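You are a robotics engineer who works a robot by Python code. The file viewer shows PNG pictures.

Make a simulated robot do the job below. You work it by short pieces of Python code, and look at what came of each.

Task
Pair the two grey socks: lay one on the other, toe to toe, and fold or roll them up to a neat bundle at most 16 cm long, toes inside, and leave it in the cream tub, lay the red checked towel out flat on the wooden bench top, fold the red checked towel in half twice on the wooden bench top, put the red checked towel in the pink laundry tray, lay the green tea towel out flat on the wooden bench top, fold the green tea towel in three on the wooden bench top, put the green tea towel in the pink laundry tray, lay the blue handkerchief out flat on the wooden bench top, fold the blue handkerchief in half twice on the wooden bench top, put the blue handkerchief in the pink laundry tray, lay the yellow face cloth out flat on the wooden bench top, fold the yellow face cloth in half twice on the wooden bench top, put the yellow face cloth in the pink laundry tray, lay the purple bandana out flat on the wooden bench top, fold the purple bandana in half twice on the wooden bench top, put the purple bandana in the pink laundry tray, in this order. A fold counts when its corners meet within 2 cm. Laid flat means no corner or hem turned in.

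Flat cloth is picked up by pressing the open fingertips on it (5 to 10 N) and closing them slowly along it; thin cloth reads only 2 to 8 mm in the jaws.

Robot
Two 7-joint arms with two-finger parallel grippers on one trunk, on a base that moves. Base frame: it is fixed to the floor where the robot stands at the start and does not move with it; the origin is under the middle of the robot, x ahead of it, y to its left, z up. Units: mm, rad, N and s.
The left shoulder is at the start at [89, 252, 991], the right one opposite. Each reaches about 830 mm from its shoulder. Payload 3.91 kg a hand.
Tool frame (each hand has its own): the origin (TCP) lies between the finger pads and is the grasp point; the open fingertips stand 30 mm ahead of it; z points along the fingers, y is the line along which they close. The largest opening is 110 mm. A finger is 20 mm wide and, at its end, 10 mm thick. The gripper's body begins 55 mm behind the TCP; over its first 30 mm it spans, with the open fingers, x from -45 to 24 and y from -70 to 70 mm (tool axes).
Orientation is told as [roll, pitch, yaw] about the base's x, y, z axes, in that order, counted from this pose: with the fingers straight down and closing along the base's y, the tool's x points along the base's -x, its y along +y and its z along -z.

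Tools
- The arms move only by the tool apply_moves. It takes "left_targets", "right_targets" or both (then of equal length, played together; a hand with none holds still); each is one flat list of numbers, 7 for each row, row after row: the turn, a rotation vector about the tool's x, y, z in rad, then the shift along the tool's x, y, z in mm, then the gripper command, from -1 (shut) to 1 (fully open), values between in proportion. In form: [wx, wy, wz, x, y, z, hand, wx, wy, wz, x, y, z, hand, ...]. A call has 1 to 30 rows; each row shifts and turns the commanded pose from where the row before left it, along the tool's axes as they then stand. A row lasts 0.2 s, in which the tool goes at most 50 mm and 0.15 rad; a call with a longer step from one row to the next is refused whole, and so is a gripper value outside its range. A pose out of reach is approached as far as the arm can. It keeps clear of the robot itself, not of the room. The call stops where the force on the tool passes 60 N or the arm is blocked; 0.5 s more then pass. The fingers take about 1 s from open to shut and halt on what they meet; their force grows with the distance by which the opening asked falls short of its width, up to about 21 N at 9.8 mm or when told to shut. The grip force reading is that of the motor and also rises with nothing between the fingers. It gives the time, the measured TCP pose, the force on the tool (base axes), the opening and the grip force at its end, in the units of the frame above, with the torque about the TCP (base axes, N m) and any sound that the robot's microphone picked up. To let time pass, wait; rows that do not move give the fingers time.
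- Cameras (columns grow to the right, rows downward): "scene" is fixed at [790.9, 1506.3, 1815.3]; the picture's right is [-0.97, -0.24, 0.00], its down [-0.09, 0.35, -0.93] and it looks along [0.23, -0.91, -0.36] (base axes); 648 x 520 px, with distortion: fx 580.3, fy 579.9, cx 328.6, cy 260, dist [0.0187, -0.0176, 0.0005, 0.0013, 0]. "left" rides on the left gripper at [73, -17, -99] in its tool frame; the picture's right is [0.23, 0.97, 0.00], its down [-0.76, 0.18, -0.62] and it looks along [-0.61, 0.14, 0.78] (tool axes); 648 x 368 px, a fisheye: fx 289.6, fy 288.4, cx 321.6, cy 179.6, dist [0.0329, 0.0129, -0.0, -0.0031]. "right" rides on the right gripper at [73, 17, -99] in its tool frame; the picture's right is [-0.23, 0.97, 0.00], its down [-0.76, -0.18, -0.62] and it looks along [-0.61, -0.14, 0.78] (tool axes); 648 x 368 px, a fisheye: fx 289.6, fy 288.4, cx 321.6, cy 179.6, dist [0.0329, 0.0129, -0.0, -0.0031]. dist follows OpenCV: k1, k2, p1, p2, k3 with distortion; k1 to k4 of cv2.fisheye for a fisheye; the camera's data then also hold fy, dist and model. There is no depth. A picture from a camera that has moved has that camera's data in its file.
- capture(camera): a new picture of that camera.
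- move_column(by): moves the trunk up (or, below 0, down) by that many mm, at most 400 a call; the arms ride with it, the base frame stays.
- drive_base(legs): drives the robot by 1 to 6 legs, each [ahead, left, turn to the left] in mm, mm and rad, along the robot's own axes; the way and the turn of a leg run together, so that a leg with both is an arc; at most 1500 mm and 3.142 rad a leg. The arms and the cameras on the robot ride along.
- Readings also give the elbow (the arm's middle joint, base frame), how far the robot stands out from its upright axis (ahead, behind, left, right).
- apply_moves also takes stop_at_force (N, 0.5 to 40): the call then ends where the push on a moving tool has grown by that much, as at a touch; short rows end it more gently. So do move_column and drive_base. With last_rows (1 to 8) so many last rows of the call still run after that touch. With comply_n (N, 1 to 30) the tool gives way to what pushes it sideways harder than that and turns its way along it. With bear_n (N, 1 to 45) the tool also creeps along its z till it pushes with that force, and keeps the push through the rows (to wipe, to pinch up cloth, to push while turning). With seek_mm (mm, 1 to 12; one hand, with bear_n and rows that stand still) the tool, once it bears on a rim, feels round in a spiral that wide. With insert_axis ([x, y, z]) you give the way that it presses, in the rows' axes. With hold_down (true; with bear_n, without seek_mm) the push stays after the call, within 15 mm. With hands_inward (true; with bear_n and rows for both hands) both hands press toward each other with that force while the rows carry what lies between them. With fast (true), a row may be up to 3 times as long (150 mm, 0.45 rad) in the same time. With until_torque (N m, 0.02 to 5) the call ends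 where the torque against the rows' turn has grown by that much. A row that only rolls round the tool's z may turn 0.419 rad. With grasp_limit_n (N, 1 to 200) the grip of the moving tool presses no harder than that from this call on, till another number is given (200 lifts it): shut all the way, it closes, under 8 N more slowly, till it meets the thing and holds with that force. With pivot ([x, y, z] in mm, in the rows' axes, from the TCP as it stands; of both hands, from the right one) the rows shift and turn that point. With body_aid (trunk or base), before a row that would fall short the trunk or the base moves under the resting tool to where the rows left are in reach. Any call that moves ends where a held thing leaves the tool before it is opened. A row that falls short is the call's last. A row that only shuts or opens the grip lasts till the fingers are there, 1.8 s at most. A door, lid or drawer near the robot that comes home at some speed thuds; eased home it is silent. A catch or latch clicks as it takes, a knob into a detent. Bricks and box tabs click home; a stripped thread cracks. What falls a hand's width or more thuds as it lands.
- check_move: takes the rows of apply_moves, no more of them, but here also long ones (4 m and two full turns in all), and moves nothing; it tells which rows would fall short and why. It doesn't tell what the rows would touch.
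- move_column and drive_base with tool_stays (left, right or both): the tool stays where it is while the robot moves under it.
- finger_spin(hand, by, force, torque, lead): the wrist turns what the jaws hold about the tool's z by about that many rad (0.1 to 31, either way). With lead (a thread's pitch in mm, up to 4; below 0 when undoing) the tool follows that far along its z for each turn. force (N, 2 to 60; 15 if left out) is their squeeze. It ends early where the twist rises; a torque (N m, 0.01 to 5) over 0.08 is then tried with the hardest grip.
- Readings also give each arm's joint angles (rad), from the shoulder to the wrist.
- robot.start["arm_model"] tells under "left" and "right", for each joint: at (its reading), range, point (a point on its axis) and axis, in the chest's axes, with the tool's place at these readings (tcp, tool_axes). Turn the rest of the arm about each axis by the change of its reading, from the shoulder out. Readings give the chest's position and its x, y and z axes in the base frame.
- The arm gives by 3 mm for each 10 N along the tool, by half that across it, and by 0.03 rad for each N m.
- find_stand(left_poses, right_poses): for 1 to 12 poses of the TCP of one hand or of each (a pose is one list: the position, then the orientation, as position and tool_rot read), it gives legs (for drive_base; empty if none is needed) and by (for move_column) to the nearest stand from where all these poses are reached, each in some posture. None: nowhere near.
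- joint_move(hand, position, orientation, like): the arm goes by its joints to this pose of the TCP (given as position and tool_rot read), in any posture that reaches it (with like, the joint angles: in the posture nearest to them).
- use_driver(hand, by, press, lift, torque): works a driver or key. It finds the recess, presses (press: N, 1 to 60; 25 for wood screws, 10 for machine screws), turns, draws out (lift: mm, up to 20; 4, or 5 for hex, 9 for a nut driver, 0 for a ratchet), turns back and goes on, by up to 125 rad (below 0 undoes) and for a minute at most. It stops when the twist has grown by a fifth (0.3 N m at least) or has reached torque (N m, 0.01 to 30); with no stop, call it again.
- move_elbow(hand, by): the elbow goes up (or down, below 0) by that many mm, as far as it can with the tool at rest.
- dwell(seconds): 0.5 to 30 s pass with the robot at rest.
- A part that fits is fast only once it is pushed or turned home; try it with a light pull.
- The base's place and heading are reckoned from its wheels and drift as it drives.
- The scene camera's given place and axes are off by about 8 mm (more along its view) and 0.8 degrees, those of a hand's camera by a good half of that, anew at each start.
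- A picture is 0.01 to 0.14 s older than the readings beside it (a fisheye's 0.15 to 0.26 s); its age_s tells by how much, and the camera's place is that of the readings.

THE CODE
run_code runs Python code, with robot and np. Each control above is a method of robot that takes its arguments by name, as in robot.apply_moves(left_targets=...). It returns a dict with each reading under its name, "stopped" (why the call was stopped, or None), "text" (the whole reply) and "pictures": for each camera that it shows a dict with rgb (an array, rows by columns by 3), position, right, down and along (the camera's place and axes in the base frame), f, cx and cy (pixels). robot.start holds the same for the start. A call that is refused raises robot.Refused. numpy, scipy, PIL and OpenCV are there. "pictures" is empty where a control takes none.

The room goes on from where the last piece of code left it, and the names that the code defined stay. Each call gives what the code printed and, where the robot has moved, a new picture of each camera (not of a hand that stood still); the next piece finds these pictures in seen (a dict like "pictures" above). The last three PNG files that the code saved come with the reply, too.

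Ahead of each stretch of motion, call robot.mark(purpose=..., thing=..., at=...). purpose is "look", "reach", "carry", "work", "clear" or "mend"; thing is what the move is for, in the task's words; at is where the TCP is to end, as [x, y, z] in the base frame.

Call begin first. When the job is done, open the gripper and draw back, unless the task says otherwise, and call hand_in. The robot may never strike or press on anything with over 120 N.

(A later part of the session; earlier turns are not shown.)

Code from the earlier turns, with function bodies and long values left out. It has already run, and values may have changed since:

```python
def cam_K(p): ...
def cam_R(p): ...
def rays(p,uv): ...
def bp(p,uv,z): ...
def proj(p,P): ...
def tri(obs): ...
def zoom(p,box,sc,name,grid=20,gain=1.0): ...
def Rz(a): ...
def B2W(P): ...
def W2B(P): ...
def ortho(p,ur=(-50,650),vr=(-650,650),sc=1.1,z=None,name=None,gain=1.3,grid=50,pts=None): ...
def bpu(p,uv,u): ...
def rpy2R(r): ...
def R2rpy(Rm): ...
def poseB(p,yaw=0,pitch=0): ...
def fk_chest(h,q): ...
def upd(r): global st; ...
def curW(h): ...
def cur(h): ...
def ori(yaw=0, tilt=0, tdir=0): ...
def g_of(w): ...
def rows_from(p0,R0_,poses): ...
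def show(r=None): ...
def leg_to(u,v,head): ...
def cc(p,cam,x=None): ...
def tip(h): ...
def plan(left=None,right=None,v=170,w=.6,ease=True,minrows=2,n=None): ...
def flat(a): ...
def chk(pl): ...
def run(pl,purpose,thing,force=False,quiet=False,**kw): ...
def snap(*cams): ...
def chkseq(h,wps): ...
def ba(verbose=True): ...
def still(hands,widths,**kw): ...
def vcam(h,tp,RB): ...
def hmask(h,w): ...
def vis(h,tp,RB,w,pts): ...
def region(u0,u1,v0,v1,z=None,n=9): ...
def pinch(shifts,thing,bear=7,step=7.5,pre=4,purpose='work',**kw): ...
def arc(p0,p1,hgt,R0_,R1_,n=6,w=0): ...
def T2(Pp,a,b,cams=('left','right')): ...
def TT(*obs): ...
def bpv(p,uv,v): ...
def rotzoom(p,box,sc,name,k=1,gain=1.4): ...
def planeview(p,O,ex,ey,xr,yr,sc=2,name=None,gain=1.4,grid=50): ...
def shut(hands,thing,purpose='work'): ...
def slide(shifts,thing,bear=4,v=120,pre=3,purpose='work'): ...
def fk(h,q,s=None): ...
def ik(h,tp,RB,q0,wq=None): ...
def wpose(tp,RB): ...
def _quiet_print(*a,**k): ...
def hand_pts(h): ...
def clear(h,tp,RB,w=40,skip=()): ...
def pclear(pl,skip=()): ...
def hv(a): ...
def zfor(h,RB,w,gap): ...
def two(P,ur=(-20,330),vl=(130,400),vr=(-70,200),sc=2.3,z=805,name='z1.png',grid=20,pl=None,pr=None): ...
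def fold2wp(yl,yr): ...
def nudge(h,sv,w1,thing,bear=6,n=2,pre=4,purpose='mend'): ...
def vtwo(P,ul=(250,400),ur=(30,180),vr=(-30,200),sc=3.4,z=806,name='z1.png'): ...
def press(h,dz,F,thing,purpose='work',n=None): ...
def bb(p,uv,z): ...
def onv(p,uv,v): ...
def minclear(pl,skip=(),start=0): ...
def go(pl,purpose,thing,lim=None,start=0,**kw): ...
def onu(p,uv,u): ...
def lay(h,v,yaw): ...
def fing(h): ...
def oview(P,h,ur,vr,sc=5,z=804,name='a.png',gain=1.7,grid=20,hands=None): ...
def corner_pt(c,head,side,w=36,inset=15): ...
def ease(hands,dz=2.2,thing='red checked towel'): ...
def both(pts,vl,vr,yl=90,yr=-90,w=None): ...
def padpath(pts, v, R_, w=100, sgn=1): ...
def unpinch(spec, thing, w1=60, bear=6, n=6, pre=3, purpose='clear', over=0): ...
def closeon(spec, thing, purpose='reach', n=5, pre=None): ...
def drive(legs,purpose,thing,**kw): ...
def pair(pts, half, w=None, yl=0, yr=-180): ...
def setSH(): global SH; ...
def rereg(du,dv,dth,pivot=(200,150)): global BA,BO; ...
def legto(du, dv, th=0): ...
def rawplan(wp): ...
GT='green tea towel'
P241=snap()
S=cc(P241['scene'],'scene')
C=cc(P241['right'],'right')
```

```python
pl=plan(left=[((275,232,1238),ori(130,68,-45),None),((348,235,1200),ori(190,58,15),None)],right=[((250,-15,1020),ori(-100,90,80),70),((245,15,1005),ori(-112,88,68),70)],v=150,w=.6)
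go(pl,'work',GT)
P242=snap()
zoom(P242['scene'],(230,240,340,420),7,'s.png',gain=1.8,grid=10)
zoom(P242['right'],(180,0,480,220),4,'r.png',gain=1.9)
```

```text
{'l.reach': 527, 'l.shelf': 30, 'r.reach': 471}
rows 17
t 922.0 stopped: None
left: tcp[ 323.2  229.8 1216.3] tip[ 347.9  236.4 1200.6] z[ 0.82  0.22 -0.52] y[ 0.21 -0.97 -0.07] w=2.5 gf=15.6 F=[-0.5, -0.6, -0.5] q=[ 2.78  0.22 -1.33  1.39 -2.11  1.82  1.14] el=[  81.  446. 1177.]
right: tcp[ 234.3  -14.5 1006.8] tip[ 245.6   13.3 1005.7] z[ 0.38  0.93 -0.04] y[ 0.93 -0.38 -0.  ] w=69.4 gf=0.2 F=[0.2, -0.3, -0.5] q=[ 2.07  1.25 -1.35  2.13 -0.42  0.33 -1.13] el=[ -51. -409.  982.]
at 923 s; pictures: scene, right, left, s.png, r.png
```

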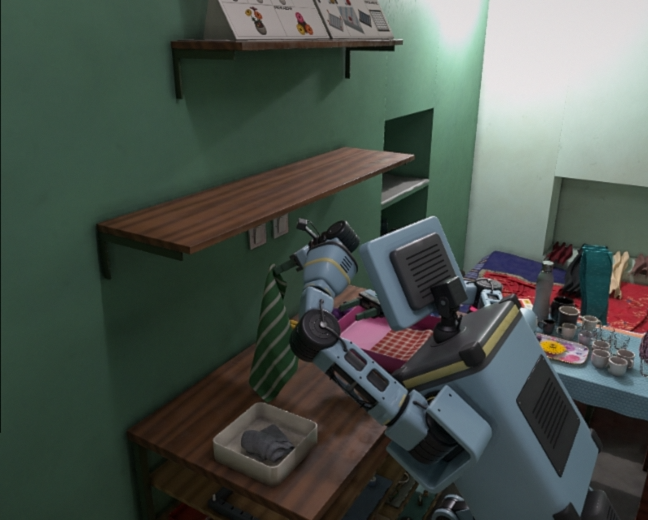

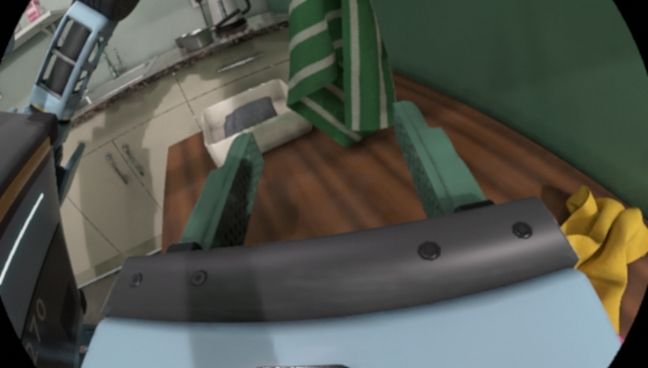

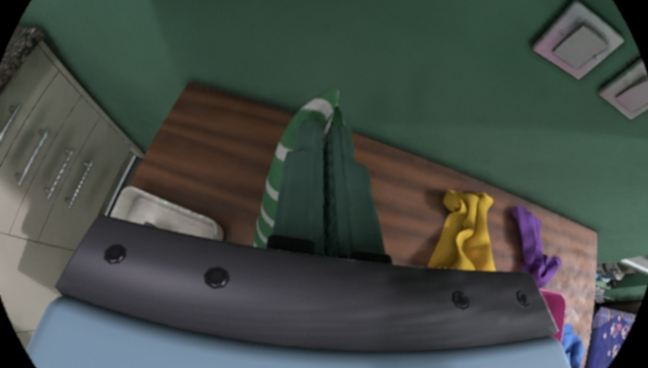

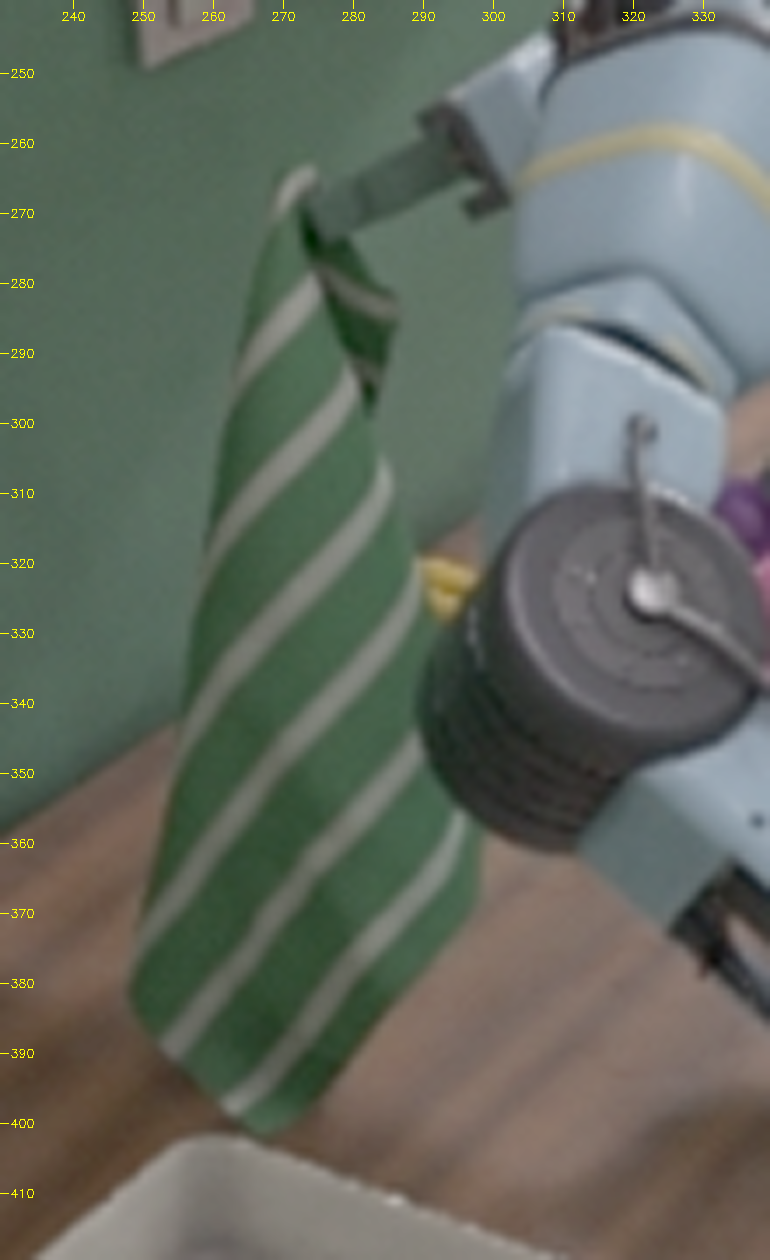

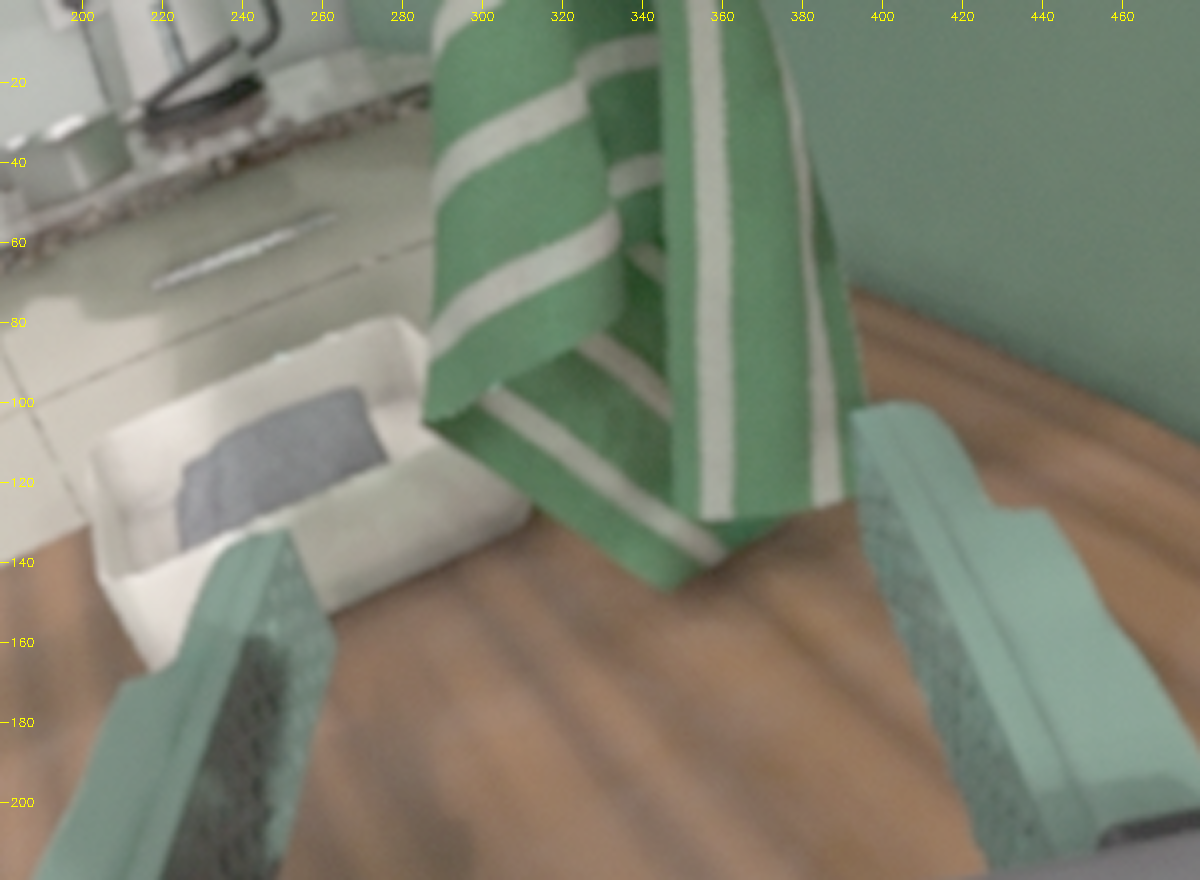

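```python
print(robot.start['arm_model']['left']['range'])
for tl,z in((80,1235),(65,1215)):
    pl=plan(left=[((305,230,1190),ori(225,42,-25),None),((262,215,1205),ori(252,55,-72),None),((235,205,z),ori(268,tl,-88),None)],right=[((245,-5,1010),ori(-106,88,74),70),((250,-25,1015),ori(-100,90,80),70),((255,-35,1020),ori(-95,92,85),70)],v=150,w=.6)
    t=chk(pl);print(tl,pl['N'],t[:250],minclear(pl))
```

```text
[[-1.15192, 2.96706], [-0.40143, 2.56563], [-2.56563, 2.56563], [0.03491, 2.51327], [-2.86234, 2.86234], [-2.00713, 2.00713], [-3.00197, 3.00197]]
80 24 every row is in reach {('left', 'reach'): 532, ('left', 'shelf'): 28, ('right', 'reach'): 449}
65 23 every row is in reach {('left', 'reach'): 532, ('left', 'shelf'): 28, ('right', 'reach'): 449}
at 924 s; pictures: scene
```

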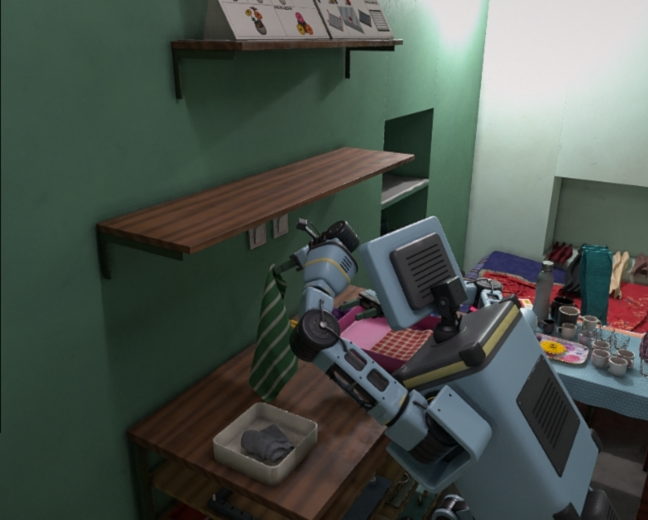

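```python
pl=plan(left=[((305,230,1192),ori(225,42,-25),None),((262,215,1212),ori(252,58,-72),None),((235,205,1240),ori(268,85,-88),None)],right=[((245,-5,1010),ori(-106,88,74),70),((250,-25,1015),ori(-100,90,80),70),((255,-35,1020),ori(-95,92,85),70)],v=150,w=.7)
go(pl,'work',GT)
P243=snap()
zoom(P243['scene'],(270,240,380,400),7,'s.png',gain=1.8,grid=10)
zoom(P243['right'],(180,0,480,220),4,'r.png',gain=1.9)
```

```text
{'l.reach': 533, 'l.shelf': 28, 'r.reach': 449}
rows 21
t 929.1 stopped: None
left: tcp[ 234.3  234.4 1241.7] tip[ 235.2  204.5 1239. ] z[ 0.03 -1.   -0.09] y[1.   0.03 0.07] w=2.5 gf=16.1 F=[-0.5, 0.3, -1.1] q=[ 2.1   0.38 -0.39  1.54 -1.2   1.3   2.81] el=[119. 514. 986.]
right: tcp[ 252.4  -62.6 1018.4] tip[ 254.9  -32.8 1019.6] z[0.08 1.   0.04] y[ 1.   -0.08  0.01] w=69.4 gf=0.0 F=[0.4, -0.4, -0.3] q=[ 1.93  1.16 -1.16  1.77 -0.17  0.9  -1.38] el=[ -30. -394.  960.]
at 930 s; pictures: scene, right, left, s.png, r.png
```

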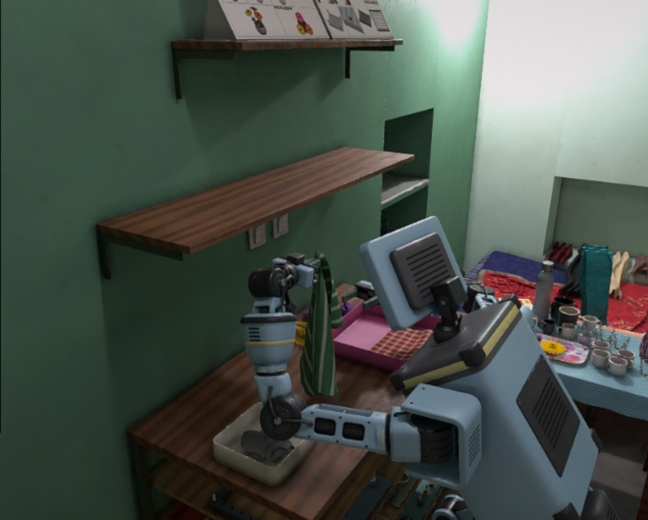

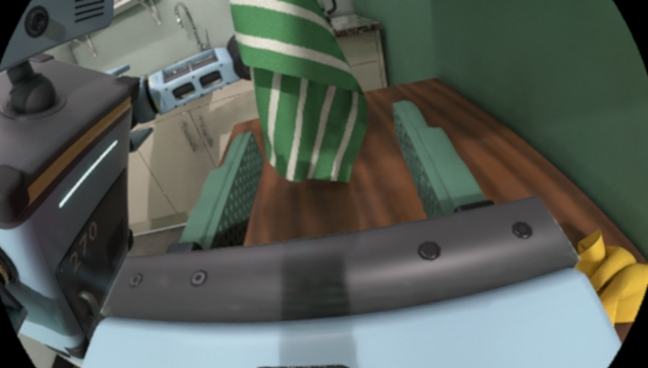

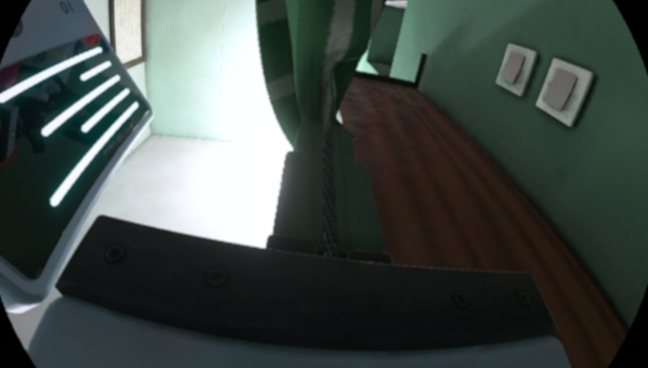

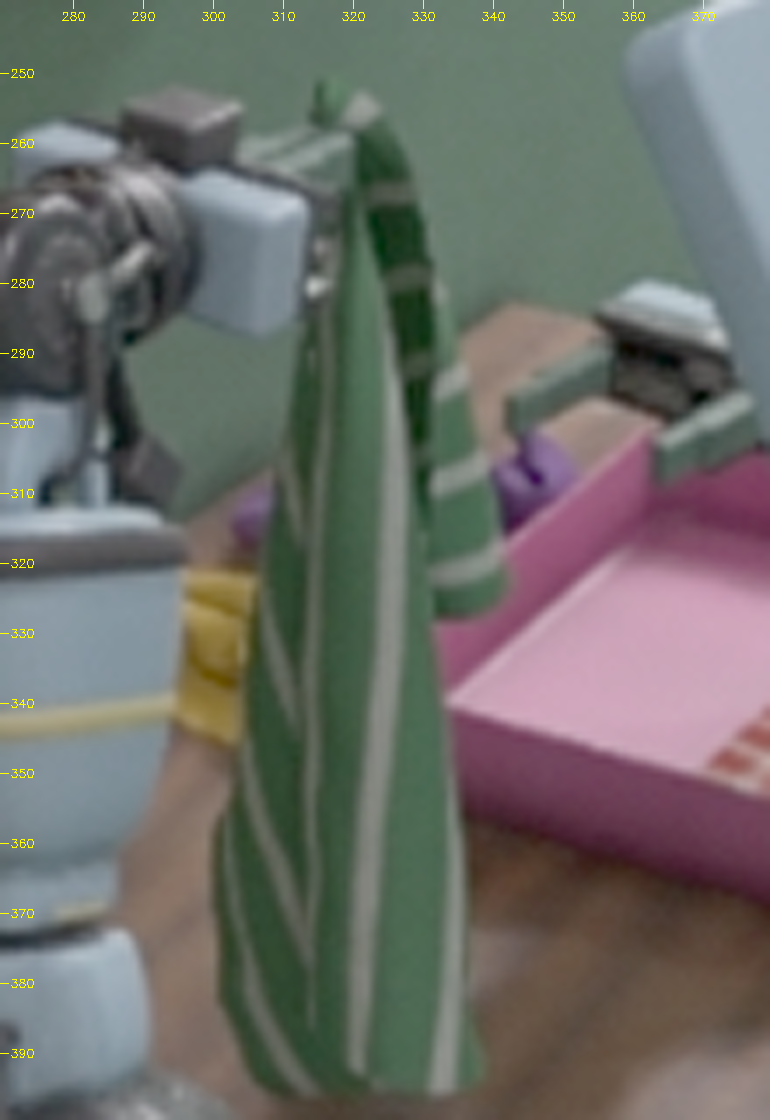

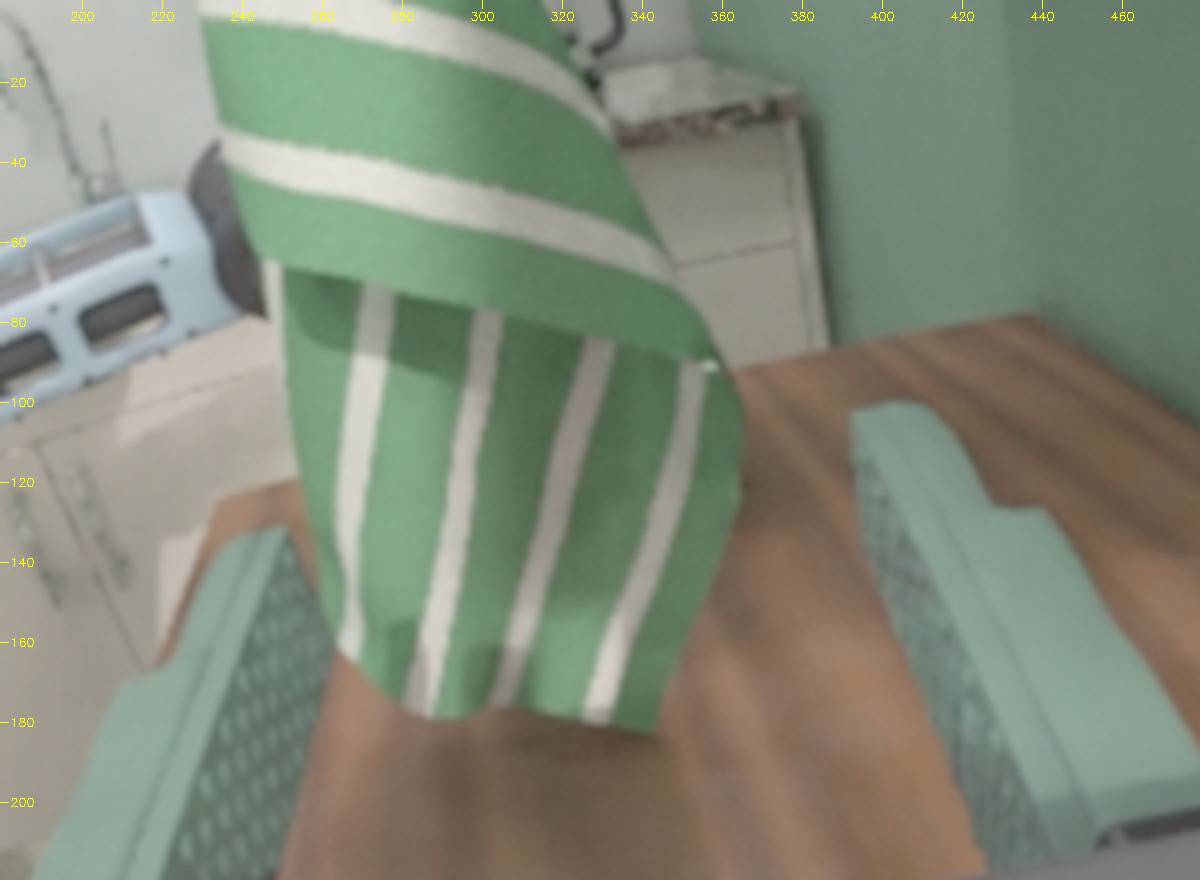

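```python
S=cc(P243['scene'],'scene');C=cc(P243['right'],'right')
print('tip in scene',proj(S,B2W(tip('left'))[None]))
for uv in [(331,328),(342,324)]:
    print(uv,[onv(S,uv,v).tolist() for v in (120,150,180)])
for uv in [(245,64),(280,71),(320,81),(357,91),(343,183)]:
    print(uv,[onv(C,uv,v).tolist() for v in (110,140,170,200)])
for hd,tl,u,v,z in((0,80,370,220,1250),(0,70,360,230,1235),(-20,85,340,190,1260),(15,70,380,240,1230)):
    pl=plan(left=[((290,200,1245),ori(268+45,82,-43),None),((u,v,z),ori(356+hd,tl,hd),None)],v=150,w=.6)
    t=chk(pl);print((hd,tl,u,v,z),t[:150],minclear(pl))
```

```text
tip in scene [[315.1269241 265.8974216]]
(331, 328) [[234.0, 120.0, 1016.0], [217.0, 150.0, 1034.0], [200.0, 180.0, 1052.0]]
(342, 324) [[198.0, 120.0, 1038.0], [182.0, 150.0, 1056.0], [166.0, 180.0, 1074.0]]
(245, 64) [[196.0, 110.0, 1040.0], [189.0, 140.0, 1035.0], [182.0, 170.0, 1030.0], [175.0, 200.0, 1025.0]]
(280, 71) [[226.0, 110.0, 1023.0], [222.0, 140.0, 1017.0], [219.0, 170.0, 1010.0], [215.0, 200.0, 1003.0]]
(320, 81) [[260.0, 110.0, 1004.0], [261.0, 140.0, 995.0], [261.0, 170.0, 986.0], [261.0, 200.0, 977.0]]
(357, 91) [[294.0, 110.0, 985.0], [298.0, 140.0, 974.0], [302.0, 170.0, 963.0], [305.0, 200.0, 952.0]]
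(343, 183) [[259.0, 110.0, 877.0], [259.0, 140.0, 854.0], [259.0, 170.0, 831.0], [259.0, 200.0, 808.0]]
(0, 80, 370, 220, 1250) left hand would fall short: row 9, 10, 11, 12, 13, 14, 15 (row 9: the arm would meet the robot's body; short by 9.0 mm and 0.122 rad; another posture  {('left', 'reach'): 493, ('left', 'shelf'): 58}
(0, 70, 360, 230, 1235) left hand would fall short: row 8, 9, 10, 11, 12, 13, 14, 15 (row 8: the arm would meet the robot's body; short by 4.0 mm and 0.07 rad; another postur {('left', 'reach'): 497}
(-20, 85, 340, 190, 1260) left hand would fall short: row 8, 9, 10, 11, 12 (row 8: the arm would meet the robot's body; short by 3.0 mm and 0.052 rad; another posture of the ar {('left', 'reach'): 492, ('left', 'shelf'): 58}
(15, 70, 380, 240, 1230) left hand would fall short: row 8, 9, 10, 11, 12, 13, 14, 15, 16, 17 (row 8: the arm would meet the robot's body; short by 4.0 mm and 0.07 rad; anothe {('left', 'reach'): 529, ('left', 'shelf'): 57}
at 934 s; pictures: scene
```

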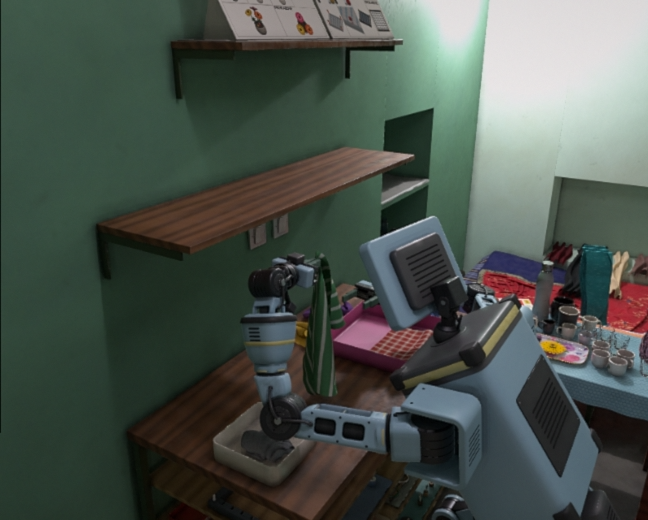

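```python
pl=plan(right=[((238,5,1110),ori(-96,92,84),70),((222,60,1185),ori(-98,92,82),70)],v=170,w=.6)
go(pl,'reach',GT)
P244=snap()
zoom(P244['scene'],(290,220,380,340),9,'s.png',gain=1.8,grid=10)
zoom(P244['right'],(180,0,480,220),4,'r.png',gain=1.9)
```

```text
{'r.reach': 447}
rows 8
t 935.9 stopped: None
left: tcp[ 233.5  234.8 1243.3] tip[ 234.4  205.  1240.6] z[ 0.03 -1.   -0.09] y[1.   0.02 0.07] w=2.5 gf=15.1 F=[0.5, 0.1, 0.1] q=[ 2.1   0.38 -0.39  1.54 -1.21  1.31  2.81] el=[119. 514. 986.]
right: tcp[ 220.1   28.6 1184.7] tip[ 224.2   58.3 1185.5] z[0.14 0.99 0.03] y[ 0.99 -0.14 -0.  ] w=69.4 gf=0.0 F=[-1.0, 0.4, 0.5] q=[ 2.42  1.   -1.25  1.86 -0.37  0.62 -0.81] el=[  10. -367. 1044.]
at 936 s; pictures: scene, right, s.png, r.png
```

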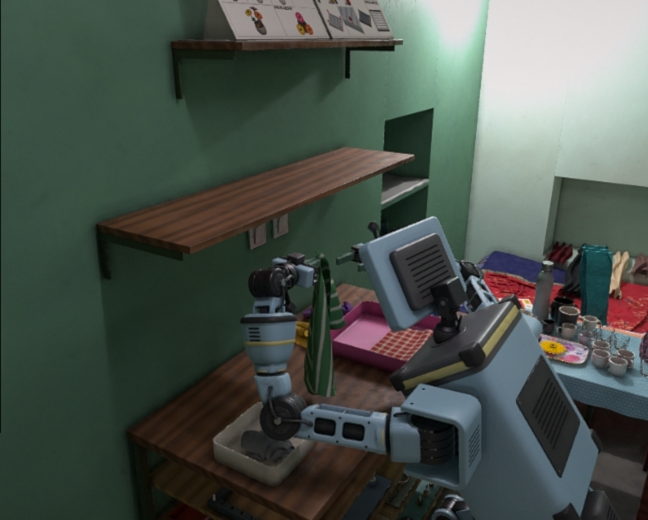

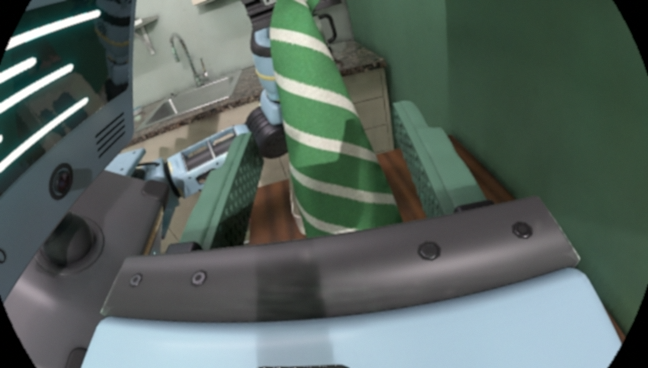

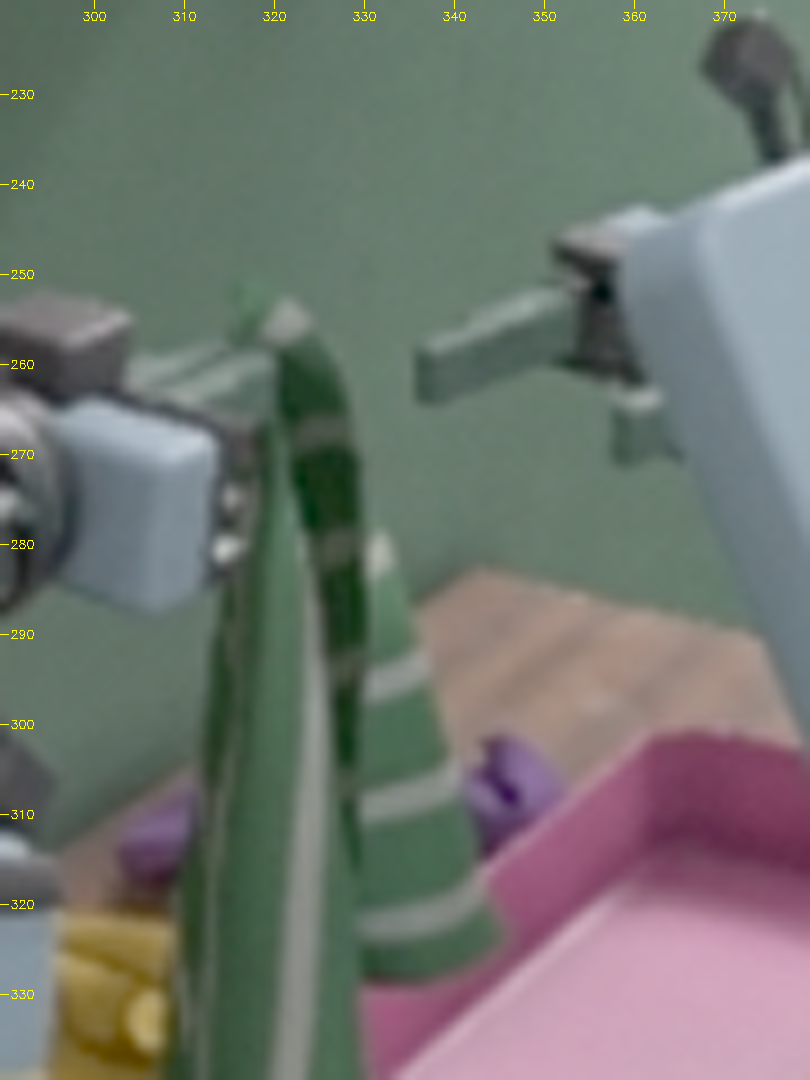

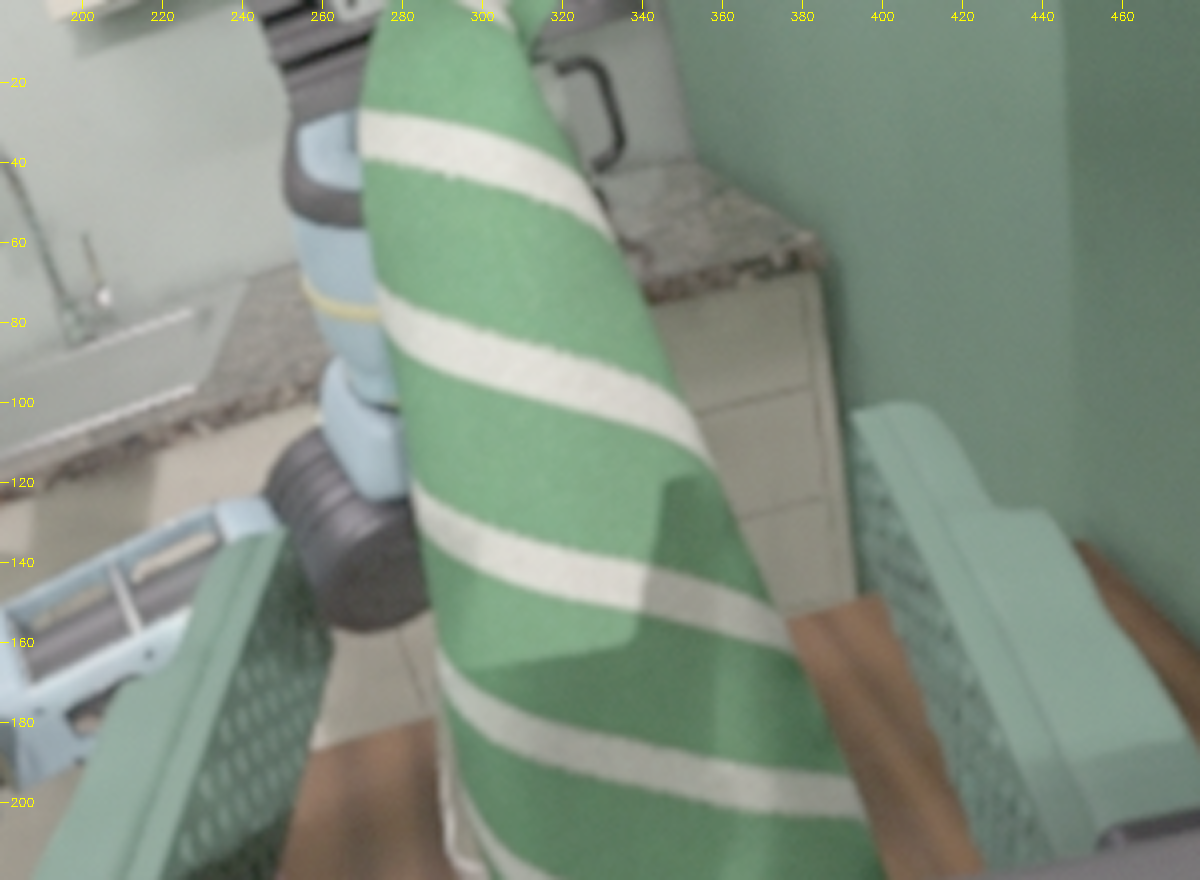

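```python
C=cc(P244['right'],'right');S=cc(P244['scene'],'scene')
for uv in [(270,33),(274,75),(282,124),(328,52),(353,108)]:
    print(uv,[onv(C,uv,v).tolist() for v in (150,165,180)])
for uv in [(328-3,267+4),(330-3,280+4)]:
    print(uv,[onv(S,uv,v).tolist() for v in (150,165,180)])
for hd,tl,u,v,z in((-45,80,345,240,1245),(-35,75,360,250,1240),(-25,70,370,260,1235)):
    pl=plan(left=[((u,v,z),ori(356+hd,tl,hd),None)],right=[((u-85,v-150,1195),ori(-125,90,55),60)],v=150,w=.6)
    t=chk(pl);print((hd,tl,u,v,z),t[:300],minclear(pl))
```

```text
(270, 33) [[205.0, 150.0, 1233.0], [204.0, 165.0, 1232.0], [203.0, 180.0, 1231.0]]
(274, 75) [[198.0, 150.0, 1201.0], [196.0, 165.0, 1197.0], [195.0, 180.0, 1194.0]]
(282, 124) [[192.0, 150.0, 1159.0], [190.0, 165.0, 1152.0], [188.0, 180.0, 1146.0]]
(328, 52) [[243.0, 150.0, 1207.0], [244.0, 165.0, 1204.0], [246.0, 180.0, 1201.0]]
(353, 108) [[253.0, 150.0, 1156.0], [255.0, 165.0, 1149.0], [257.0, 180.0, 1142.0]]
(325, 271) [[237.0, 150.0, 1205.0], [228.0, 165.0, 1212.0], [219.0, 180.0, 1219.0]]
(327, 284) [[230.0, 150.0, 1167.0], [222.0, 165.0, 1175.0], [213.0, 180.0, 1182.0]]
(-45, 80, 345, 240, 1245) left hand would fall short: row 7 (row 7: joint 1, 7 at its end (1 is at the shoulder); short by 10.0 mm and 0.105 rad; another posture of the arm reaches the last pose; with body_aid the robot looks for a place from which the rows are in reach) {('left', 'reach'): 496, ('left', 'shelf'): 52, ('right', 'reach'): 426}
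(-35, 75, 360, 250, 1240) left hand would fall short: row 7, 8, 9 (row 7: joint 1, 7 at its end (1 is at the shoulder); short by 10.0 mm and 0.105 rad; another posture of the arm reaches the last pose; with body_aid the robot looks for a place from which the rows are in reach) {('left', 'reach'): 496, ('left', 'shelf'): 47, ('right', 'reach'): 427}
(-25, 70, 370, 260, 1235) left hand would fall short: row 7, 8, 9, 10 (row 7: joint 1, 7 at its end (1 is at the shoulder); short by 11.0 mm and 0.122 rad; another posture of the arm reaches the last pose; with body_aid the robot looks for a place from which the rows are in reach) {('left', 'reach'): 496, ('left', 'shelf'): 43, ('right', 'reach'): 428}
at 936 s; pictures: scene
```

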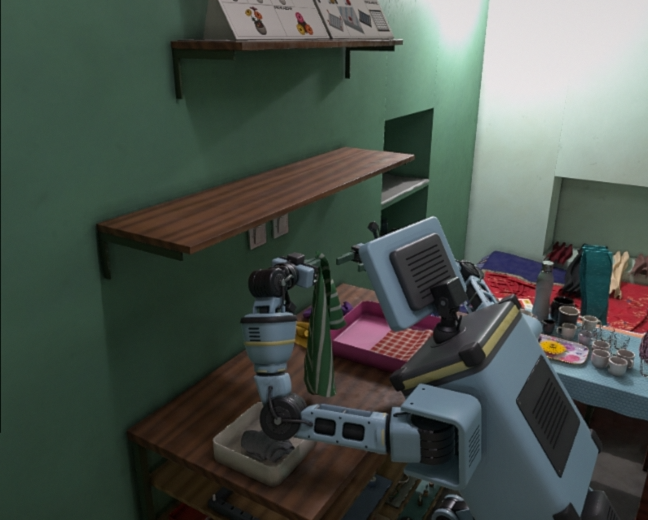

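```python
pl=plan(left=[((232,205,1252),None,None),((230,205,1265),None,None)],right=[((205,-10,1120),ori(-98,70,70),60),((200,-30,1030),ori(-94,45,35),46)],v=170,w=.7)
go(pl,'reach',GT,quiet=True)
drive([legto(-290,0)],'work',GT)
pl=plan(left=[((-35,205,1190),ori(255,66,-65),None),((60,200,1100),ori(240,56,-30),None),((175,195,1060),ori(230,58,-8),None),((235,195,1035),ori(228,60,-3),None)],v=170,w=.6)
print(chk(pl),minclear(pl))
```

```text
{'l.reach': 507, 'l.shelf': 48, 'r.reach': 426}
base offset [-287.     3.7] heading 0.007 dz 2
t 941.4 stopped: None
left: tcp[ -59.6  238.  1267.8] tip[ -58.6  208.2 1265.2] z[ 0.03 -1.   -0.09] y[1.   0.03 0.07] w=2.5 gf=15.8 F=[-0.3, -0.4, -0.2] q=[ 2.16  0.36 -0.39  1.5  -1.2   1.32  2.83] el=[-167.  517. 1006.]
right: tcp[-106.9  -37.8 1050.2] tip[ -89.5  -25.5 1029.1] z[ 0.58  0.41 -0.7 ] y[ 0.81 -0.2   0.55] w=46.3 gf=0.1 F=[-0.1, -0.6, -0.2] q=[ 2.62  1.11 -1.32  2.28 -1.49  1.27 -0.21] el=[-313. -386. 1069.]
every row is in reach {('left', 'reach'): 579}
at 942 s; pictures: scene, right, left
```

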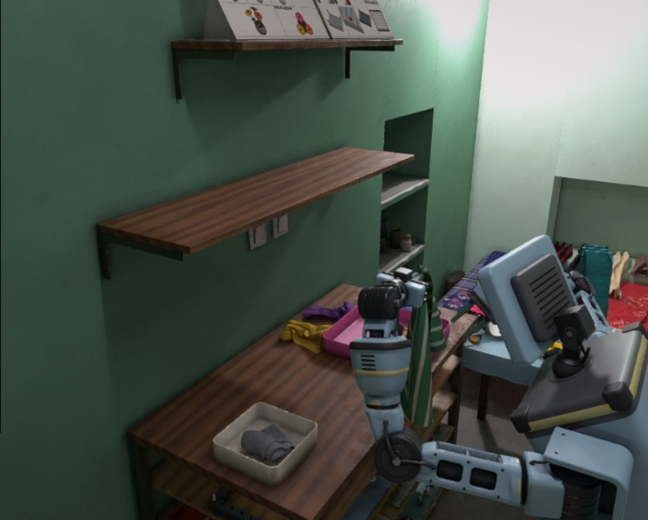

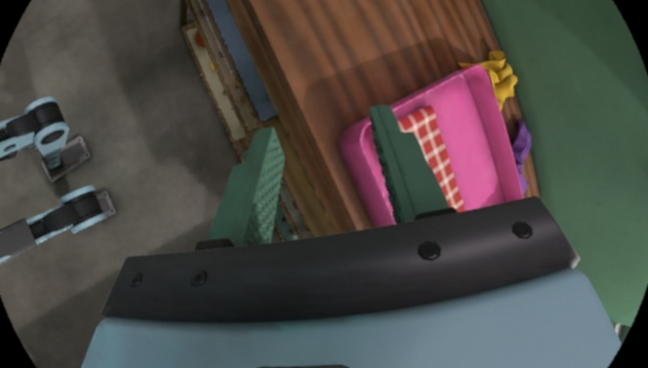

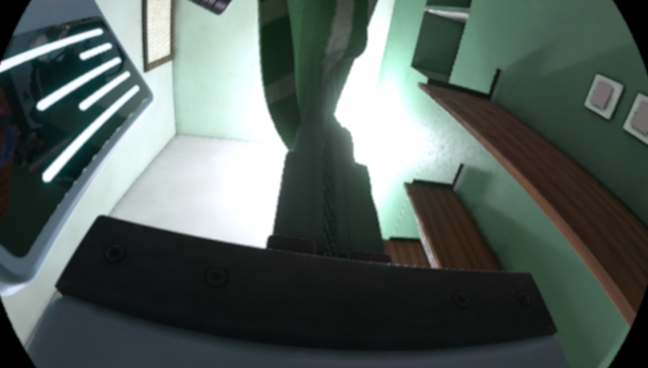

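```python
pl=plan(left=[((-35,205,1185),ori(255,66,-65),None),((60,200,1095),ori(240,56,-30),None),((165,195,1062),ori(230,58,-8),None),((215,195,1045),ori(228,60,-3),None)],
 right=[((-90,-15,990),ori(-93,45,25),46),((-92,20,930),ori(-92,46,12),46),((-90,90,880),ori(-90,48,0),46),((-85,150,850),ori(-90,50,0),46)],v=170,w=.6)
go(pl,'work',GT)
P245=snap()
zoom(P245['scene'],(290,300,450,470),6,'s.png',gain=1.8,grid=10)
zoom(P245['right'],(200,0,560,220),3,'r.png',gain=1.9)
```

```text
{'l.reach': 564, 'r.reach': 332, 'r.ftip': 23.7}
rows 21
t 950.2 stopped: None
left: tcp[ 190.8  198.3 1059.4] tip[ 216.8  197.1 1044.4] z[ 0.87 -0.04 -0.5 ] y[ 0.36 -0.65  0.67] w=2.5 gf=16.1 F=[-0.6, 0.8, -0.3] q=[ 2.35  0.16 -1.28  1.15 -2.4   1.26  1.82] el=[-156.  432. 1048.]
right: tcp[-107.2  152.2  869.3] tip[-84.3 152.1 849.9] z[ 0.76 -0.   -0.65] y[ 0.65 -0.    0.76] w=46.3 gf=0.0 F=[0.8, -0.5, -0.5] q=[ 2.42  0.2  -1.74  2.23 -2.25  1.75  0.47] el=[-150. -130. 1061.]
at 951 s; pictures: scene, right, left, s.png, r.png
```

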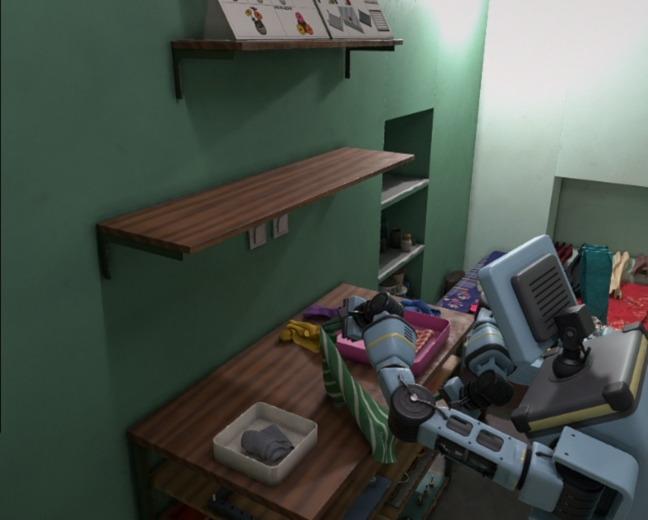

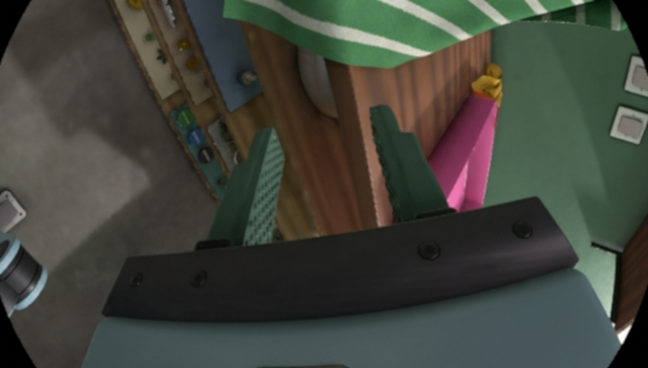

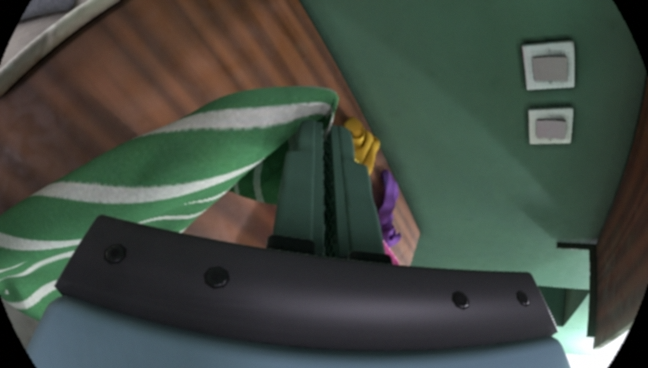

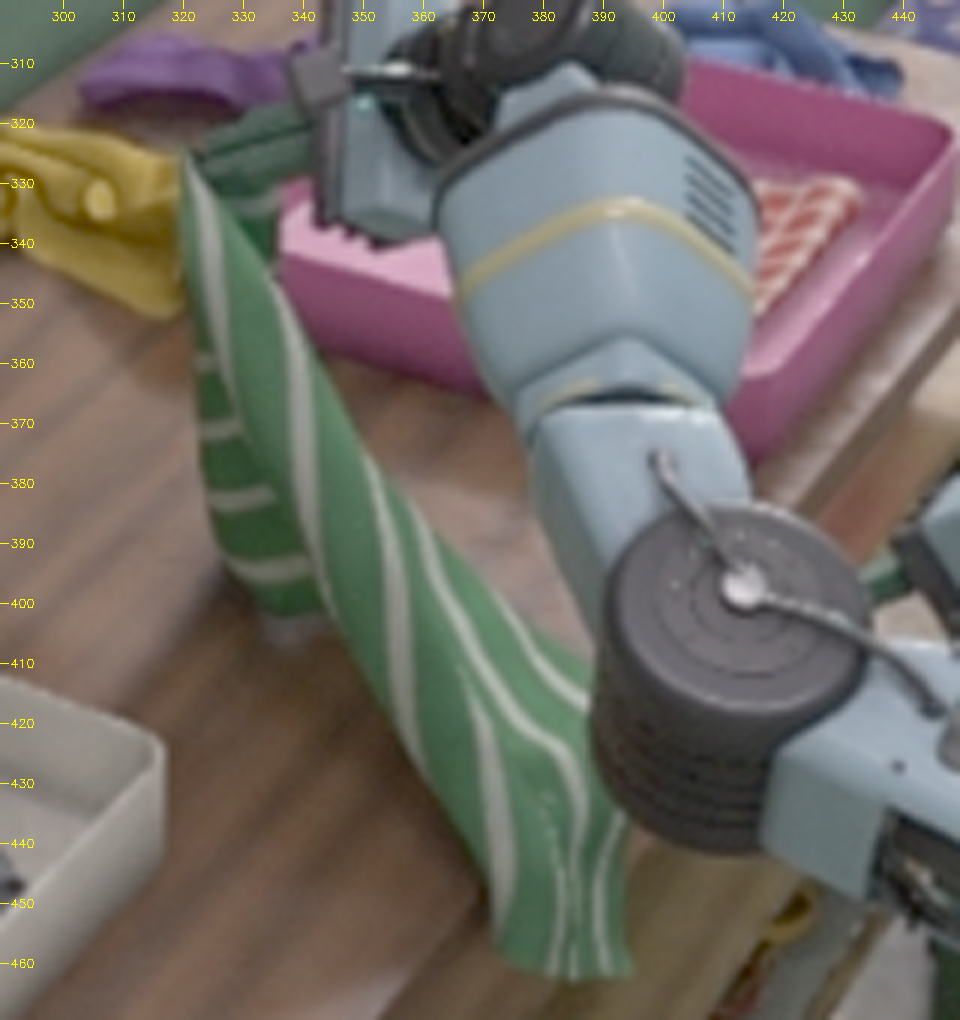

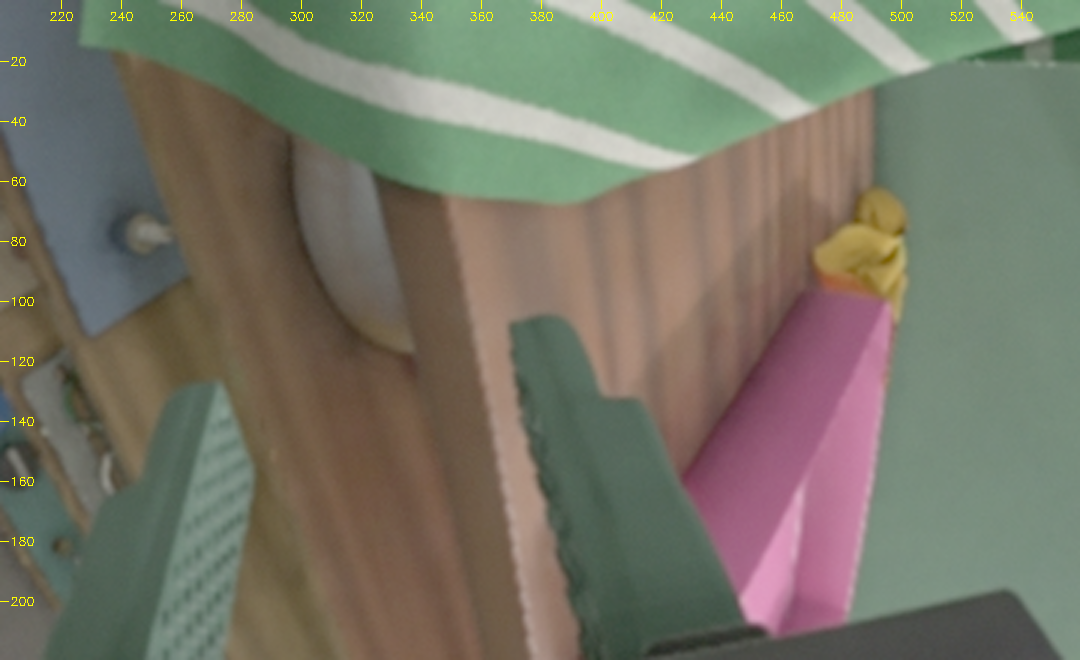

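```python
C=cc(P245['right'],'right');S=cc(P245['scene'],'scene')
def onU(p,uv,u):
    a=W2B(np.array(p['position']));b=W2B(bp(p,uv,a[2]-100)[0]);d=b-a
    return np.round(a+d*(u-a[0])/d[0])
for uv in [(226,14),(280,33),(345,64)]: print(uv,[onU(C,uv,u).tolist() for u in (0,-15,-30)])
print('edge',bb(C,(348,66),801),bb(C,(376,215),801),bb(C,(390,67),802))
for uv in [(373,458),(395,461),(333,402)]: print(uv,[onU(S,(uv[0]-3,uv[1]+4),u).tolist() for u in ((0,-20) if uv[0]>350 else (180,210))])
```

```text
(226, 14) [[0.0, 217.0, 663.0], [-15.0, 217.0, 688.0], [-30.0, 218.0, 712.0]]
(280, 33) [[0.0, 186.0, 739.0], [-15.0, 190.0, 757.0], [-30.0, 193.0, 775.0]]
(345, 64) [[0.0, 156.0, 805.0], [-15.0, 162.0, 817.0], [-30.0, 168.0, 829.0]]
edge [  8. 152. 801.] [ 10. -29. 801.] [ 72. 127. 802.]
(373, 458) [[0.0, 329.0, 790.0], [-20.0, 373.0, 831.0]]
(395, 461) [[0.0, 179.0, 667.0], [-20.0, 229.0, 713.0]]
(333, 402) [[180.0, 220.0, 827.0], [210.0, 166.0, 784.0]]
at 951 s; pictures: none, as the robot has not moved
```

```python
pl=plan(left=[((268,197,1088),ori(228,70,-3),None)],right=[((-70,185,828),ori(-90,56,0),46)],v=110,w=.6)
go(pl,'work',GT,lim=dict(ftip=-40))
P246=snap()
zoom(P246['scene'],(300,330,430,470),7,'s.png',gain=1.8,grid=10)
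zoom(P246['right'],(200,0,500,200),4,'r.png',gain=1.9)
```

```text
{'l.reach': 599, 'r.reach': 362, 'r.ftip': -0.4}
rows 5
t 953.1 stopped: None
left: tcp[ 240.5  198.8 1100.6] tip[ 268.6  197.3 1090.2] z[ 0.94 -0.05 -0.35] y[ 0.24 -0.64  0.73] w=2.5 gf=15.5 F=[-0.5, -0.2, -0.5] q=[ 2.39  0.06 -1.28  0.88 -2.49  1.03  1.77] el=[-157.  397. 1061.]
right: tcp[-95.6 185.  845.8] tip[-70.7 185.1 829.1] z[ 0.83  0.   -0.56] y[ 0.56 -0.    0.83] w=46.3 gf=0.0 F=[-0.2, -0.3, -0.1] q=[ 2.44  0.05 -1.88  2.13 -2.37  1.71  0.58] el=[-150.  -85. 1064.]
at 954 s; pictures: scene, right, left, s.png, r.png
```

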